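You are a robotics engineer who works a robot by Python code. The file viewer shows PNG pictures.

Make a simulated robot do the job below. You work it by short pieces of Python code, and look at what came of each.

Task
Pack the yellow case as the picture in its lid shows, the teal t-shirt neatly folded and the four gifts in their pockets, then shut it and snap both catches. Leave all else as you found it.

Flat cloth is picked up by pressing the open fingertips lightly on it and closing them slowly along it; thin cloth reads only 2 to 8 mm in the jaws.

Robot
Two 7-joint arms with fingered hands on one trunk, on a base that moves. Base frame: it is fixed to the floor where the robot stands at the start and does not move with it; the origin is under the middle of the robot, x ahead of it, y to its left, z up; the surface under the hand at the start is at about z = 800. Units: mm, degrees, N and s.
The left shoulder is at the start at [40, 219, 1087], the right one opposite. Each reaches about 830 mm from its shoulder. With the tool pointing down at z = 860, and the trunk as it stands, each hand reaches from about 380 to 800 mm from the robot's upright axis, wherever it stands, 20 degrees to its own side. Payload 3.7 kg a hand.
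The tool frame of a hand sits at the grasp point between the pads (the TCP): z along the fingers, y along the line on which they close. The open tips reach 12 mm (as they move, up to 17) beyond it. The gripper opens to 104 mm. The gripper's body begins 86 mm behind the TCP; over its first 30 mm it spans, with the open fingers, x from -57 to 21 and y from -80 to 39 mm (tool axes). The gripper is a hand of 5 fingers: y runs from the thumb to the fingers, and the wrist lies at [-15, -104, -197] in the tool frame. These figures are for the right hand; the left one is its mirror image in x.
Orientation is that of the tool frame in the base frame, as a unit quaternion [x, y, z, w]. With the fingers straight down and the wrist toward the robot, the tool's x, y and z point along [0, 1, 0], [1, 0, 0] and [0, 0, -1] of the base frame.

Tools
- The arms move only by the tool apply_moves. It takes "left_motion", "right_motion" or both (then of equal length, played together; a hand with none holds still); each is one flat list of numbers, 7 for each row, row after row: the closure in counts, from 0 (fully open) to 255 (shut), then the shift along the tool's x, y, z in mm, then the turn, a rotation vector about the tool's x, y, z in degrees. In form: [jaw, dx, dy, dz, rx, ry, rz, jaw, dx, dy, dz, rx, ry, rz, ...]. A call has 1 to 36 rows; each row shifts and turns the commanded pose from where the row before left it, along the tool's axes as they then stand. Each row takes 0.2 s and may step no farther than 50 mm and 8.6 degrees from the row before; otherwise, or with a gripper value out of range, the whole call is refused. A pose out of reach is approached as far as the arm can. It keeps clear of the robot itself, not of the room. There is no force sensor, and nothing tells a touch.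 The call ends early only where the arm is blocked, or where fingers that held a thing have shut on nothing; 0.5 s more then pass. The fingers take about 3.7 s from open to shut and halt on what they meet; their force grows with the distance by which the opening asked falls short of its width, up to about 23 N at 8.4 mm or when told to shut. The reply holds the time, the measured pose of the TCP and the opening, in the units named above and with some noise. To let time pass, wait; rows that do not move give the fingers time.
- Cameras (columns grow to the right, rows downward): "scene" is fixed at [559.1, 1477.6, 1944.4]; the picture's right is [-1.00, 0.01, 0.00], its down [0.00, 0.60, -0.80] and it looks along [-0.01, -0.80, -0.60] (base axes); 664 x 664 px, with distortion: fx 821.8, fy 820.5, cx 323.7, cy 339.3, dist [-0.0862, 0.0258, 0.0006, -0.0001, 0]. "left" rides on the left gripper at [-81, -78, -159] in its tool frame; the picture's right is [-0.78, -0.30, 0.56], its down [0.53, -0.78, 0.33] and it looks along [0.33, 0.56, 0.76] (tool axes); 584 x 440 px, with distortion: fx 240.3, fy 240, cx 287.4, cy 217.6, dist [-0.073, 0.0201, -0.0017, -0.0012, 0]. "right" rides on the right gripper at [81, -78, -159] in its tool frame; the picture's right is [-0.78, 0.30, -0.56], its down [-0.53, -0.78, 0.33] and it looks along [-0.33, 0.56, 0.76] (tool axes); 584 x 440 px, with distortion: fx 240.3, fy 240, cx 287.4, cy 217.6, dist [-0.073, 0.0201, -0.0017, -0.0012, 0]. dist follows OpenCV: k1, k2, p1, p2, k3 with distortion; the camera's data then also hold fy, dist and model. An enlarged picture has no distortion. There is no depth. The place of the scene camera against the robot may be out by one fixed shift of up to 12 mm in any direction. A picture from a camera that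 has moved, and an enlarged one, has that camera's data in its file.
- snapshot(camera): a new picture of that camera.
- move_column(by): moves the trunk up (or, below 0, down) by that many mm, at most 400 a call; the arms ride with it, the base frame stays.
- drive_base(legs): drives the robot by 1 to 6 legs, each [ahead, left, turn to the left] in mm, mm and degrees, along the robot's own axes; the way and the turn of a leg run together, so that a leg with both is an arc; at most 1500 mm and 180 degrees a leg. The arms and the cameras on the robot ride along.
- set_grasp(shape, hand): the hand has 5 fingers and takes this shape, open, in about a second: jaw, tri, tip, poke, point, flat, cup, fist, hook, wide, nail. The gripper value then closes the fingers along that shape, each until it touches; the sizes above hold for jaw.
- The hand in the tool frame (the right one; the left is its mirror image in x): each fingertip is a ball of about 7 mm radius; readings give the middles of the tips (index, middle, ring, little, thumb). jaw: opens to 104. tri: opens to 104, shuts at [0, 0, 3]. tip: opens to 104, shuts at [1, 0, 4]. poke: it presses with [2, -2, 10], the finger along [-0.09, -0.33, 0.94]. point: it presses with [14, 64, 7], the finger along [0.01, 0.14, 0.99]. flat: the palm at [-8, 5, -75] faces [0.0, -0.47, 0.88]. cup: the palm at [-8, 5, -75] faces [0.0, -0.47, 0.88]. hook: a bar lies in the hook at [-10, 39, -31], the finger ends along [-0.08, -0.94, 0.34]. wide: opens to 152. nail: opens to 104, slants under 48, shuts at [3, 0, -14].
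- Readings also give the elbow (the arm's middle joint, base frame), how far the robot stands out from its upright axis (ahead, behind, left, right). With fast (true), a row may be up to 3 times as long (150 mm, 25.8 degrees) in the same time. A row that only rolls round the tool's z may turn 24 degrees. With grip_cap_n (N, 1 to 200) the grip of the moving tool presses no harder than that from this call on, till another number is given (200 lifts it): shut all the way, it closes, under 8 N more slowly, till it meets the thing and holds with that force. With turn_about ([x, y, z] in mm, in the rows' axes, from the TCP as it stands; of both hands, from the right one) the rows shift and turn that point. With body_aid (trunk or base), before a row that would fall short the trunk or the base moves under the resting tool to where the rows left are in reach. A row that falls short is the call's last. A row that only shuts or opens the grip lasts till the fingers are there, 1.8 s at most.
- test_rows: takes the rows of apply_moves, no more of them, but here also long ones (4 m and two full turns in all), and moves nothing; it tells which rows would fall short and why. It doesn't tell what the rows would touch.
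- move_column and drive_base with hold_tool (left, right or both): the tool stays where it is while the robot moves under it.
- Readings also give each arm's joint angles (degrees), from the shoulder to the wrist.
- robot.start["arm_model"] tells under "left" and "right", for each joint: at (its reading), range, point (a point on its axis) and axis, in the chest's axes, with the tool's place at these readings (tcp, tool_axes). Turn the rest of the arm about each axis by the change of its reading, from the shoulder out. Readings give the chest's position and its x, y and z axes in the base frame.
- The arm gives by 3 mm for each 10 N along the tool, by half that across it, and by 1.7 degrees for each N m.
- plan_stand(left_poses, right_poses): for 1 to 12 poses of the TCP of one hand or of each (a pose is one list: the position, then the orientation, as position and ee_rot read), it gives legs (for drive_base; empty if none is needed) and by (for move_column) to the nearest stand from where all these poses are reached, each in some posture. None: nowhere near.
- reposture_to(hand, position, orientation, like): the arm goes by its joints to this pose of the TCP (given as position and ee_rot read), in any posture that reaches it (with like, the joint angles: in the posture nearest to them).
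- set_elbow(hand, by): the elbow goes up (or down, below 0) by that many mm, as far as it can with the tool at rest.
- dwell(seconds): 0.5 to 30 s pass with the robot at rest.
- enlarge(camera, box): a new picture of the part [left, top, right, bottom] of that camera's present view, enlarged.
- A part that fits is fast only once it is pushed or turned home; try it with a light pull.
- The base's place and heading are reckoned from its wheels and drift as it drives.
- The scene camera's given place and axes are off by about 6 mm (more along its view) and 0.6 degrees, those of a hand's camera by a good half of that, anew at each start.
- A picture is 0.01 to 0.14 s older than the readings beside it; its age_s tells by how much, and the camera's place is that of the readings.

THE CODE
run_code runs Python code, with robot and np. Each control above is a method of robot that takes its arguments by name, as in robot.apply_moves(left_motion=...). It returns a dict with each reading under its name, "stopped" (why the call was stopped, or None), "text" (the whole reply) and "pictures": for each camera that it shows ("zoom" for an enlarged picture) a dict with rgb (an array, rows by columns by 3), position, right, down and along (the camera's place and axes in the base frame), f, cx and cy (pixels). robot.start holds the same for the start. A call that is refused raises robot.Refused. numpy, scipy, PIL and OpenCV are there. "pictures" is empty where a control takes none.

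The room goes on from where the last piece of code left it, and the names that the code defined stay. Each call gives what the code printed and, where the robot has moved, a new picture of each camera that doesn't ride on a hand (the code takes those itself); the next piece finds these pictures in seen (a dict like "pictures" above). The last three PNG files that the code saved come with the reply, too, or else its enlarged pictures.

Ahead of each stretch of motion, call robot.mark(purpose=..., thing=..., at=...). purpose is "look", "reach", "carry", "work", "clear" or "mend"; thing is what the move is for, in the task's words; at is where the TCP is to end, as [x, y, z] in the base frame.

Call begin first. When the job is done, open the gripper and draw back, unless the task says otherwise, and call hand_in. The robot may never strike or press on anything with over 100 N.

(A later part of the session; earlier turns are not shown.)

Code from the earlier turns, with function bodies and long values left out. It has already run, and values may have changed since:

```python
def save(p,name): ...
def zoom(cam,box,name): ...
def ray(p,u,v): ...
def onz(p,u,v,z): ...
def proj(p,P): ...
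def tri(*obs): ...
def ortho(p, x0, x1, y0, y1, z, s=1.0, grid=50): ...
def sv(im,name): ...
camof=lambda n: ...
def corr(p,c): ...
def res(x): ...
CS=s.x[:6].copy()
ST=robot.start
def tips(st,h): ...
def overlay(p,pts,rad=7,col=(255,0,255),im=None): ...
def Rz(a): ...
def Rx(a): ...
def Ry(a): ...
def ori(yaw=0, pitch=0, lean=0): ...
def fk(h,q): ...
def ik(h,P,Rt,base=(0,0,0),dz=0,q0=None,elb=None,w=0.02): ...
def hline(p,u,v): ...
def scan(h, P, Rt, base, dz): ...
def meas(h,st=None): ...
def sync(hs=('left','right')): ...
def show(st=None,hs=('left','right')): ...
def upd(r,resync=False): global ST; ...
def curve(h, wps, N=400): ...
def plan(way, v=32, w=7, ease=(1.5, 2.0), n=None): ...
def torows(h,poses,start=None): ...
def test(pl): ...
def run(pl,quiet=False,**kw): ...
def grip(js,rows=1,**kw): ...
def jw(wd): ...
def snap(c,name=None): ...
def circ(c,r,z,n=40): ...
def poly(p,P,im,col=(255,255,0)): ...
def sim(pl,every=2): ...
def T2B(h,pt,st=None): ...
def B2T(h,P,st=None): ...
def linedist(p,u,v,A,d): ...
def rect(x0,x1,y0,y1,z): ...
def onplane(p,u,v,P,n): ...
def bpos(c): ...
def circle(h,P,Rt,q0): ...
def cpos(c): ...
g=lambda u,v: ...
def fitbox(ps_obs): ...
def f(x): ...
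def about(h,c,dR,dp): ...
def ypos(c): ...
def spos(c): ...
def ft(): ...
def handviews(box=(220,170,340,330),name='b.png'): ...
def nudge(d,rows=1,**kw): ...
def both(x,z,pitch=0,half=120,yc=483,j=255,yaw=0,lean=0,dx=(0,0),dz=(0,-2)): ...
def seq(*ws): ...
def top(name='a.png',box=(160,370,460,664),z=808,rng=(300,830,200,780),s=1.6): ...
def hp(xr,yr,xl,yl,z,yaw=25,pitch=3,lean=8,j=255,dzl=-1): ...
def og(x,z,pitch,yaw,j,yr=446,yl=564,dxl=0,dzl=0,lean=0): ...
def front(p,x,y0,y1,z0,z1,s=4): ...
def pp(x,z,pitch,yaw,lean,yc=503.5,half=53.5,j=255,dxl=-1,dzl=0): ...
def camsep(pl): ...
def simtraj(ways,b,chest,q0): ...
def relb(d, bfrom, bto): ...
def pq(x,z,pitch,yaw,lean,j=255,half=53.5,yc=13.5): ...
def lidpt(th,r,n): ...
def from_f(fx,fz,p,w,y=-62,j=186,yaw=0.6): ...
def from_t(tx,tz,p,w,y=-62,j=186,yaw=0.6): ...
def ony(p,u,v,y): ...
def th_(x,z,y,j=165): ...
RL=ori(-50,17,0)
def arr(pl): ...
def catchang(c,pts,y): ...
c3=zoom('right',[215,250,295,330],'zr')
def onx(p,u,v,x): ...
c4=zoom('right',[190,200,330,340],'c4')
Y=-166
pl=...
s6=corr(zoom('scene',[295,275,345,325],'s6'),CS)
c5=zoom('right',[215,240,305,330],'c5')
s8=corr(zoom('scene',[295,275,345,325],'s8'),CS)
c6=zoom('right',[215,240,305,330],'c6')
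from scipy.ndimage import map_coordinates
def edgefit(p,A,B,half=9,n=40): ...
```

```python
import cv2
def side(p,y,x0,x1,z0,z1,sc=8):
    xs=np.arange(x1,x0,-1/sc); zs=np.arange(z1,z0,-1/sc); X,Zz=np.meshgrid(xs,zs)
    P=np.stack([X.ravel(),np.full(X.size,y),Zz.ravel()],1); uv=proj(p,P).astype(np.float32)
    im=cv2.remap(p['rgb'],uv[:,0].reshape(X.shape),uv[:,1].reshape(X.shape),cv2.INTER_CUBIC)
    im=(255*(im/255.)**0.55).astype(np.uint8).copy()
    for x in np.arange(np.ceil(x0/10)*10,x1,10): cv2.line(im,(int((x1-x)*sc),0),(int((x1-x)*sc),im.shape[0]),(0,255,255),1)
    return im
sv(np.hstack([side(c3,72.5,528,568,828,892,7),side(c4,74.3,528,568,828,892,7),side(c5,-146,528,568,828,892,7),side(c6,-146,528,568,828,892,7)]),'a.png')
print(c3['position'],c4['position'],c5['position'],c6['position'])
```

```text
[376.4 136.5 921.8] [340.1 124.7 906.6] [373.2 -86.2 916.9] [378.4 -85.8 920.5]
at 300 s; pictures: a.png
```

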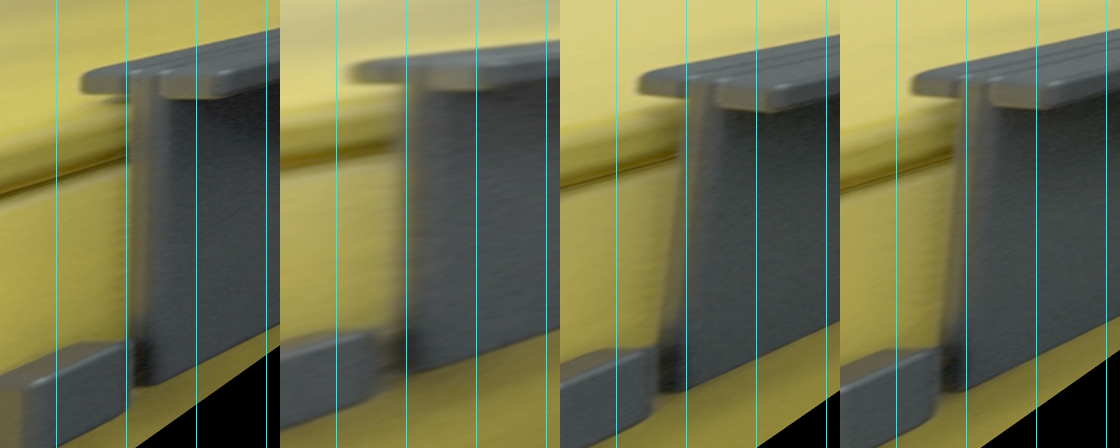

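```python
run(arr({'right':[th_(551.5,874,Y),th_(553.5,874.5,Y),th_(555.5,875,Y)],'left':[([x,-5,z],RL,255) for x,z in ((699.3,878),(698.6,877.5),(698,877.5))]}))
print(tips(ST,'right')[4]); s8=corr(zoom('scene',[295,275,345,325],'s8'),CS); c7=zoom('right',[215,240,305,330],'c7')
sv(np.hstack([side(c3,72.5,528,568,828,892,7),side(c6,-146,528,568,828,892,7),side(c7,-146,528,568,828,892,7)]),'a.png')
```

```text
t 301.0 stopped None base [128.6, 284.6, -11.8] chest [129.4, 285.3, 1140.6]
right [ 560.2 -167.2  896.9] off cmd [-6.2 -1.2 -2.4] 0.9 w 36.5 elbow [48.0, -159.0, 929.1] q [-13.6, 47.6, 3.9, 107.4, -1.0, 2.9, 48.1]
left [699.1  -6.5 887.4] off cmd [ 1.1 -1.5  9.9] 1.3 w 0.0 elbow [513.9, 402.1, 1080.0] q [79.0, -1.5, -91.9, 60.9, 45.2, -36.7, 44.6]
[ 546.9 -168.6  871.2]
at 301 s; pictures: scene, s8.png, c7.png, a.png
```

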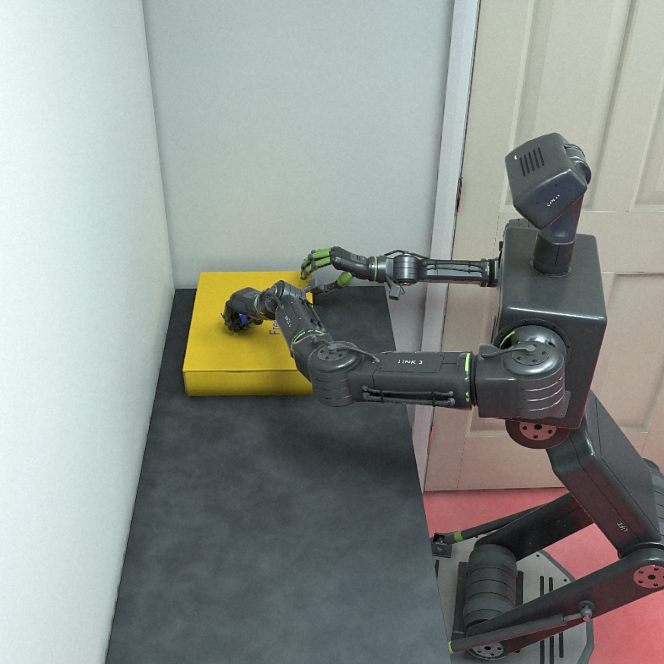

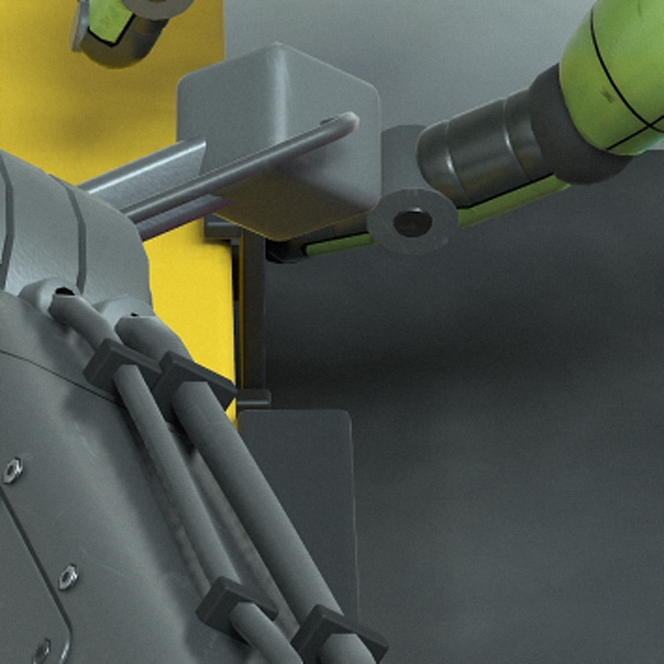

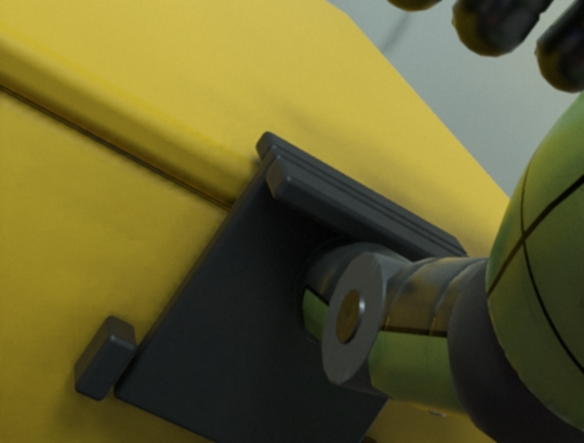

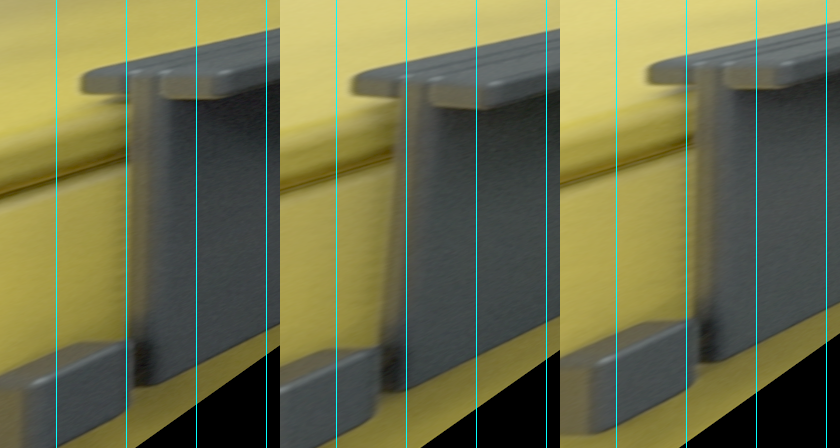

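```python
rw=[th_(535,872,Y),th_(505,870,Y),([480,-155,925],ori(0,52,0),90),([455,-135,965],ori(0,45,0),0)]
lw=[([699,-5,884],RL,255),([697,0,915],RL,255),([640,130,955],ori(-42,22,0),130),([545,310,945],ori(-30,28,0),0)]
pl=plan({'right':rw,'left':lw},v=[11,16,28,30],w=5); r=test(pl); sim(pl,5)
el=simtraj({'right':rw},ST['robot x, y, heading'],ST['chest position'][2],{'right':ST['right_joint angles']})
ymin=min(x[0][1] for x in el['right']); print(ymin)
if r['text'].startswith('every') and ymin>-240:
    robot.mark(purpose='clear',thing='yellow case',at=rw[-1][0])
    run(pl); grip({'right':0,'left':0},1)
    s=corr(zoom('scene',[170,240,370,420],'hs'),CS); s9=corr(zoom('scene',[270,275,360,365],'s9'),CS)
    l=snap('left'); r_=snap('right'); sv(np.hstack([l['rgb'],r_['rgb']]),'b.png')
```

```text
18 rows: left hand would fall short: row 17, 18 (row 17: joint 4 at its end (1 is at the shoulder); short by 21.0 mm and 1.0 degrees; the last pose is in reach with the trunk moved by 50.0 mm; with body_aid the robot looks for a place from which the rows are in reach)
left fingertips at the last pose, as now bent (base frame): [[543.0, 300.0, 941.0], [559.0, 315.0, 944.0], [562.0, 331.0, 946.0], [566.0, 346.0, 958.0], [547.0, 313.0, 945.0]]
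right fingertips at the last pose, as now bent (base frame): [[475.0, -129.0, 979.0], [476.0, -146.0, 980.0], [473.0, -163.0, 983.0], [466.0, -178.0, 993.0], [436.0, -137.0, 942.0]]
r 0 [ 563. -166.  899.] wr [ 341. -183.  918.] el [  49. -159.  924.] q [-13.  46.   3. 107.  -1.   3.  48.] err 0.0
r 5 [ 504. -165.  898.] wr [ 282. -182.  923.] el [  -9. -148.  941.] q [-29.  46.  15. 115.  -1.   5.  48.] err 0.0
r 10 [ 475. -153.  931.] wr [ 256. -168.  973.] el [ -37. -165.  984.] q [-41.  52.  25. 126.   3.  -3.  52.] err 0.0
r 15 [ 457. -138.  959.] wr [ 243. -153. 1021.] el [ -49. -183. 1031.] q [-53.  58.  37. 135.   9. -12.  54.] err 0.0
r 17 [ 455. -135.  965.] wr [ 242. -150. 1031.] el [ -49. -187. 1041.] q [-55.  59.  40. 136.  10. -13.  55.] err 0.0
l 0 [698.  -5. 878.] wr [ 609.  125. 1036.] el [ 510.  399. 1077.] q [ 78.  -1. -92.  60.  47. -36.  43.] err 0.0
l 5 [690.  18. 930.] wr [ 593.  147. 1084.] el [ 522.  432. 1100.] q [ 82.   5. -90.  73.  44. -44.  50.] err 0.0
l 10 [628. 154. 955.] wr [ 506.  278. 1096.] el [ 515.  571. 1090.] q [ 79.  30. -87. 114.  27. -62.  69.] err 0.0
l 15 [560. 283. 949.] wr [ 413.  392. 1077.] el [ 457.  682. 1076.] q [ 71.  52. -88. 143.  11. -73.  80.] err 0.9
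l 16 [549. 303. 946.] wr [ 419.  407. 1074.] el [ 444.  699. 1082.] q [ 72.  56. -89. 143.  12. -69.  80.] err 17.5
l 17 [545. 310. 945.] wr [ 421.  413. 1073.] el [ 439.  706. 1086.] q [ 72.  58. -90. 143.  13. -67.  80.] err 22.9
-186.0
at 301 s; pictures: scene
```

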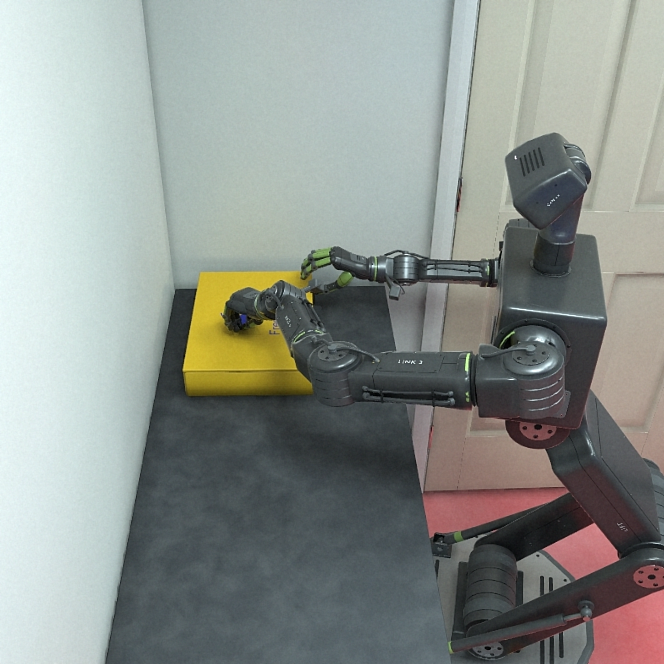

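```python
rw=[th_(535,872,Y),th_(505,870,Y),([475,-160,915],ori(0,52,0),90),([440,-150,935],ori(0,45,0),0)]
lw=[([699,-5,884],RL,255),([697,0,915],RL,255),([685,140,955],ori(-44,22,0),130),([670,330,925],ori(-35,28,0),0)]
pl=plan({'right':rw,'left':lw},v=[11,16,28,30],w=5); r=test(pl)
el=simtraj({'right':rw},ST['robot x, y, heading'],ST['chest position'][2],{'right':ST['right_joint angles']})
ymin=min(x[0][1] for x in el['right']); print(ymin)
if r['text'].startswith('every') and ymin>-240:
    robot.mark(purpose='clear',thing='yellow case',at=rw[-1][0])
    run(pl); grip({'right':0,'left':0},1)
    s=corr(zoom('scene',[170,240,370,420],'hs'),CS); s9=corr(zoom('scene',[270,275,360,365],'s9'),CS)
    l=snap('left'); r_=snap('right'); sv(np.hstack([l['rgb'],r_['rgb']]),'b.png')
```

```text
18 rows: every row is in reach
left fingertips at the last pose, as now bent (base frame): [[667.0, 321.0, 921.0], [685.0, 334.0, 924.0], [689.0, 350.0, 926.0], [694.0, 364.0, 938.0], [672.0, 333.0, 925.0]]
right fingertips at the last pose, as now bent (base frame): [[460.0, -144.0, 949.0], [461.0, -161.0, 949.0], [458.0, -178.0, 952.0], [451.0, -193.0, 962.0], [421.0, -152.0, 911.0]]
-172.0
t 305.6 stopped None base [128.6, 284.6, -11.8] chest [131.7, 286.9, 1139.0]
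right [ 439.7 -149.7  933.8] off cmd [-0.3  0.3 -1.2] 0.3 w 97.4 elbow [-65.0, -167.1, 1036.0] q [-58.4, 54.6, 39.2, 131.8, 6.9, -4.8, 54.0]
left [670.3 329.5 924.7] off cmd [ 0.3 -0.5 -0.3] 0.4 w 102.9 elbow [428.0, 723.1, 1082.0] q [69.8, 61.1, -84.9, 122.9, 16.7, -42.0, 68.6]
t 306.0 stopped None base [128.6, 284.6, -11.8] chest [131.7, 286.9, 1139.0]
right [ 439.7 -149.7  933.8] off cmd [-0.3  0.3 -1.2] 0.3 w 97.4 elbow [-65.0, -167.1, 1036.0] q [-58.4, 54.6, 39.2, 131.8, 6.9, -4.8, 54.0]
left [670.2 329.6 924.5] off cmd [ 0.2 -0.4 -0.5] 0.3 w 102.9 elbow [428.0, 723.1, 1082.0] q [69.7, 61.1, -84.9, 122.9, 16.7, -42.0, 68.6]
at 307 s; pictures: scene, hs.png, s9.png, b.png
```

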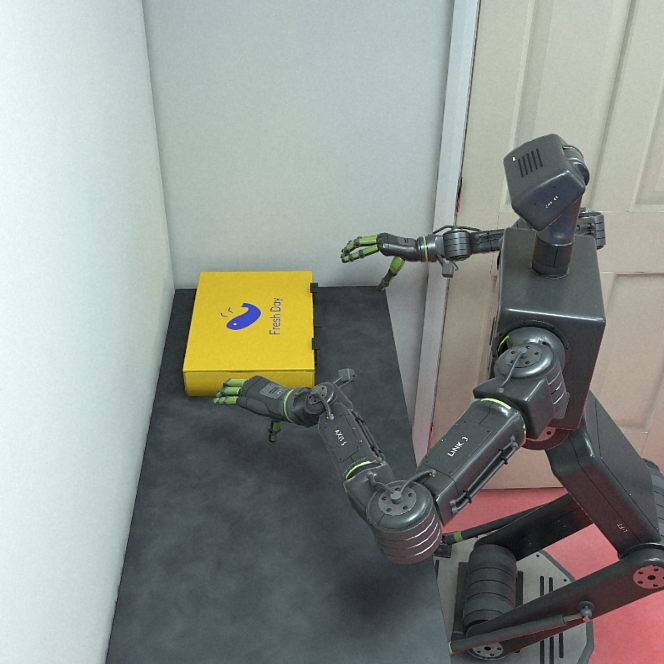

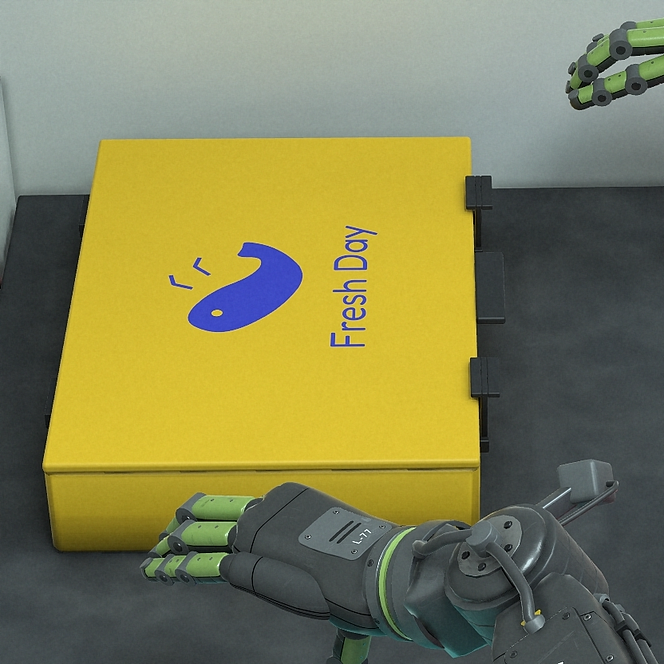

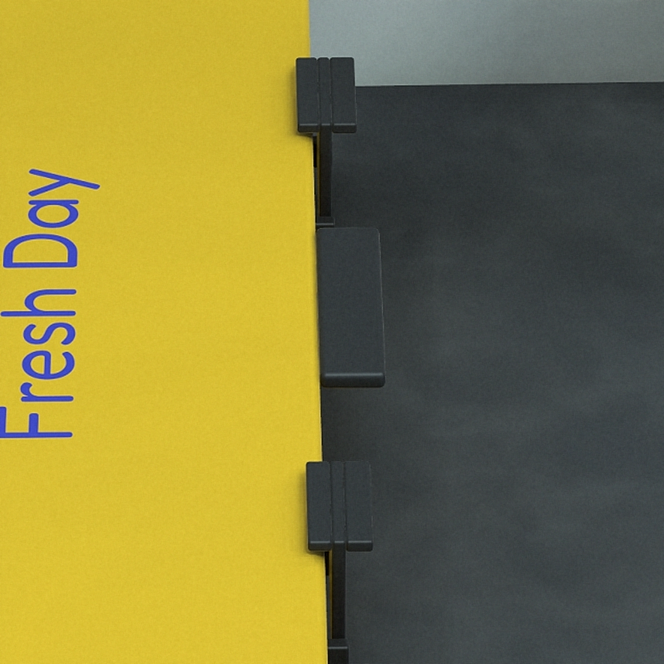

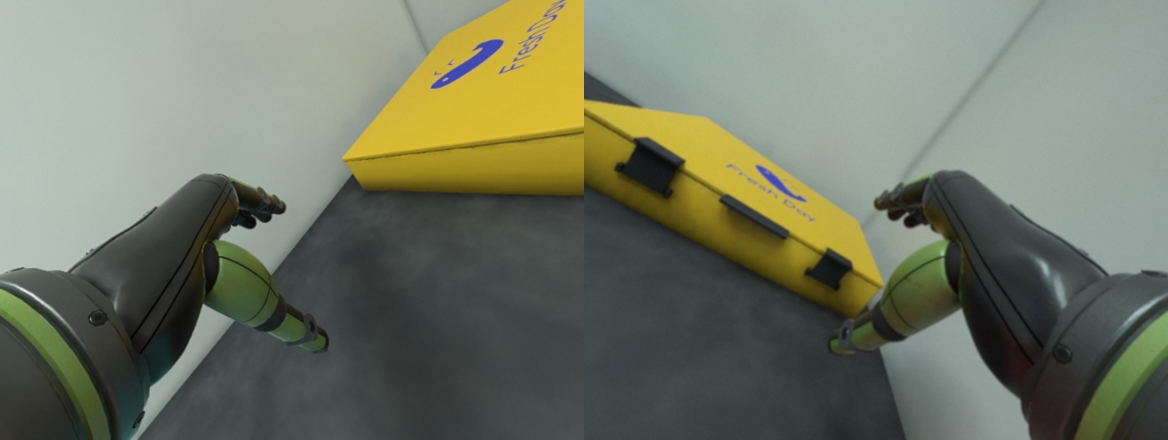

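Request:
hand_in()

```text
Handed in.
```

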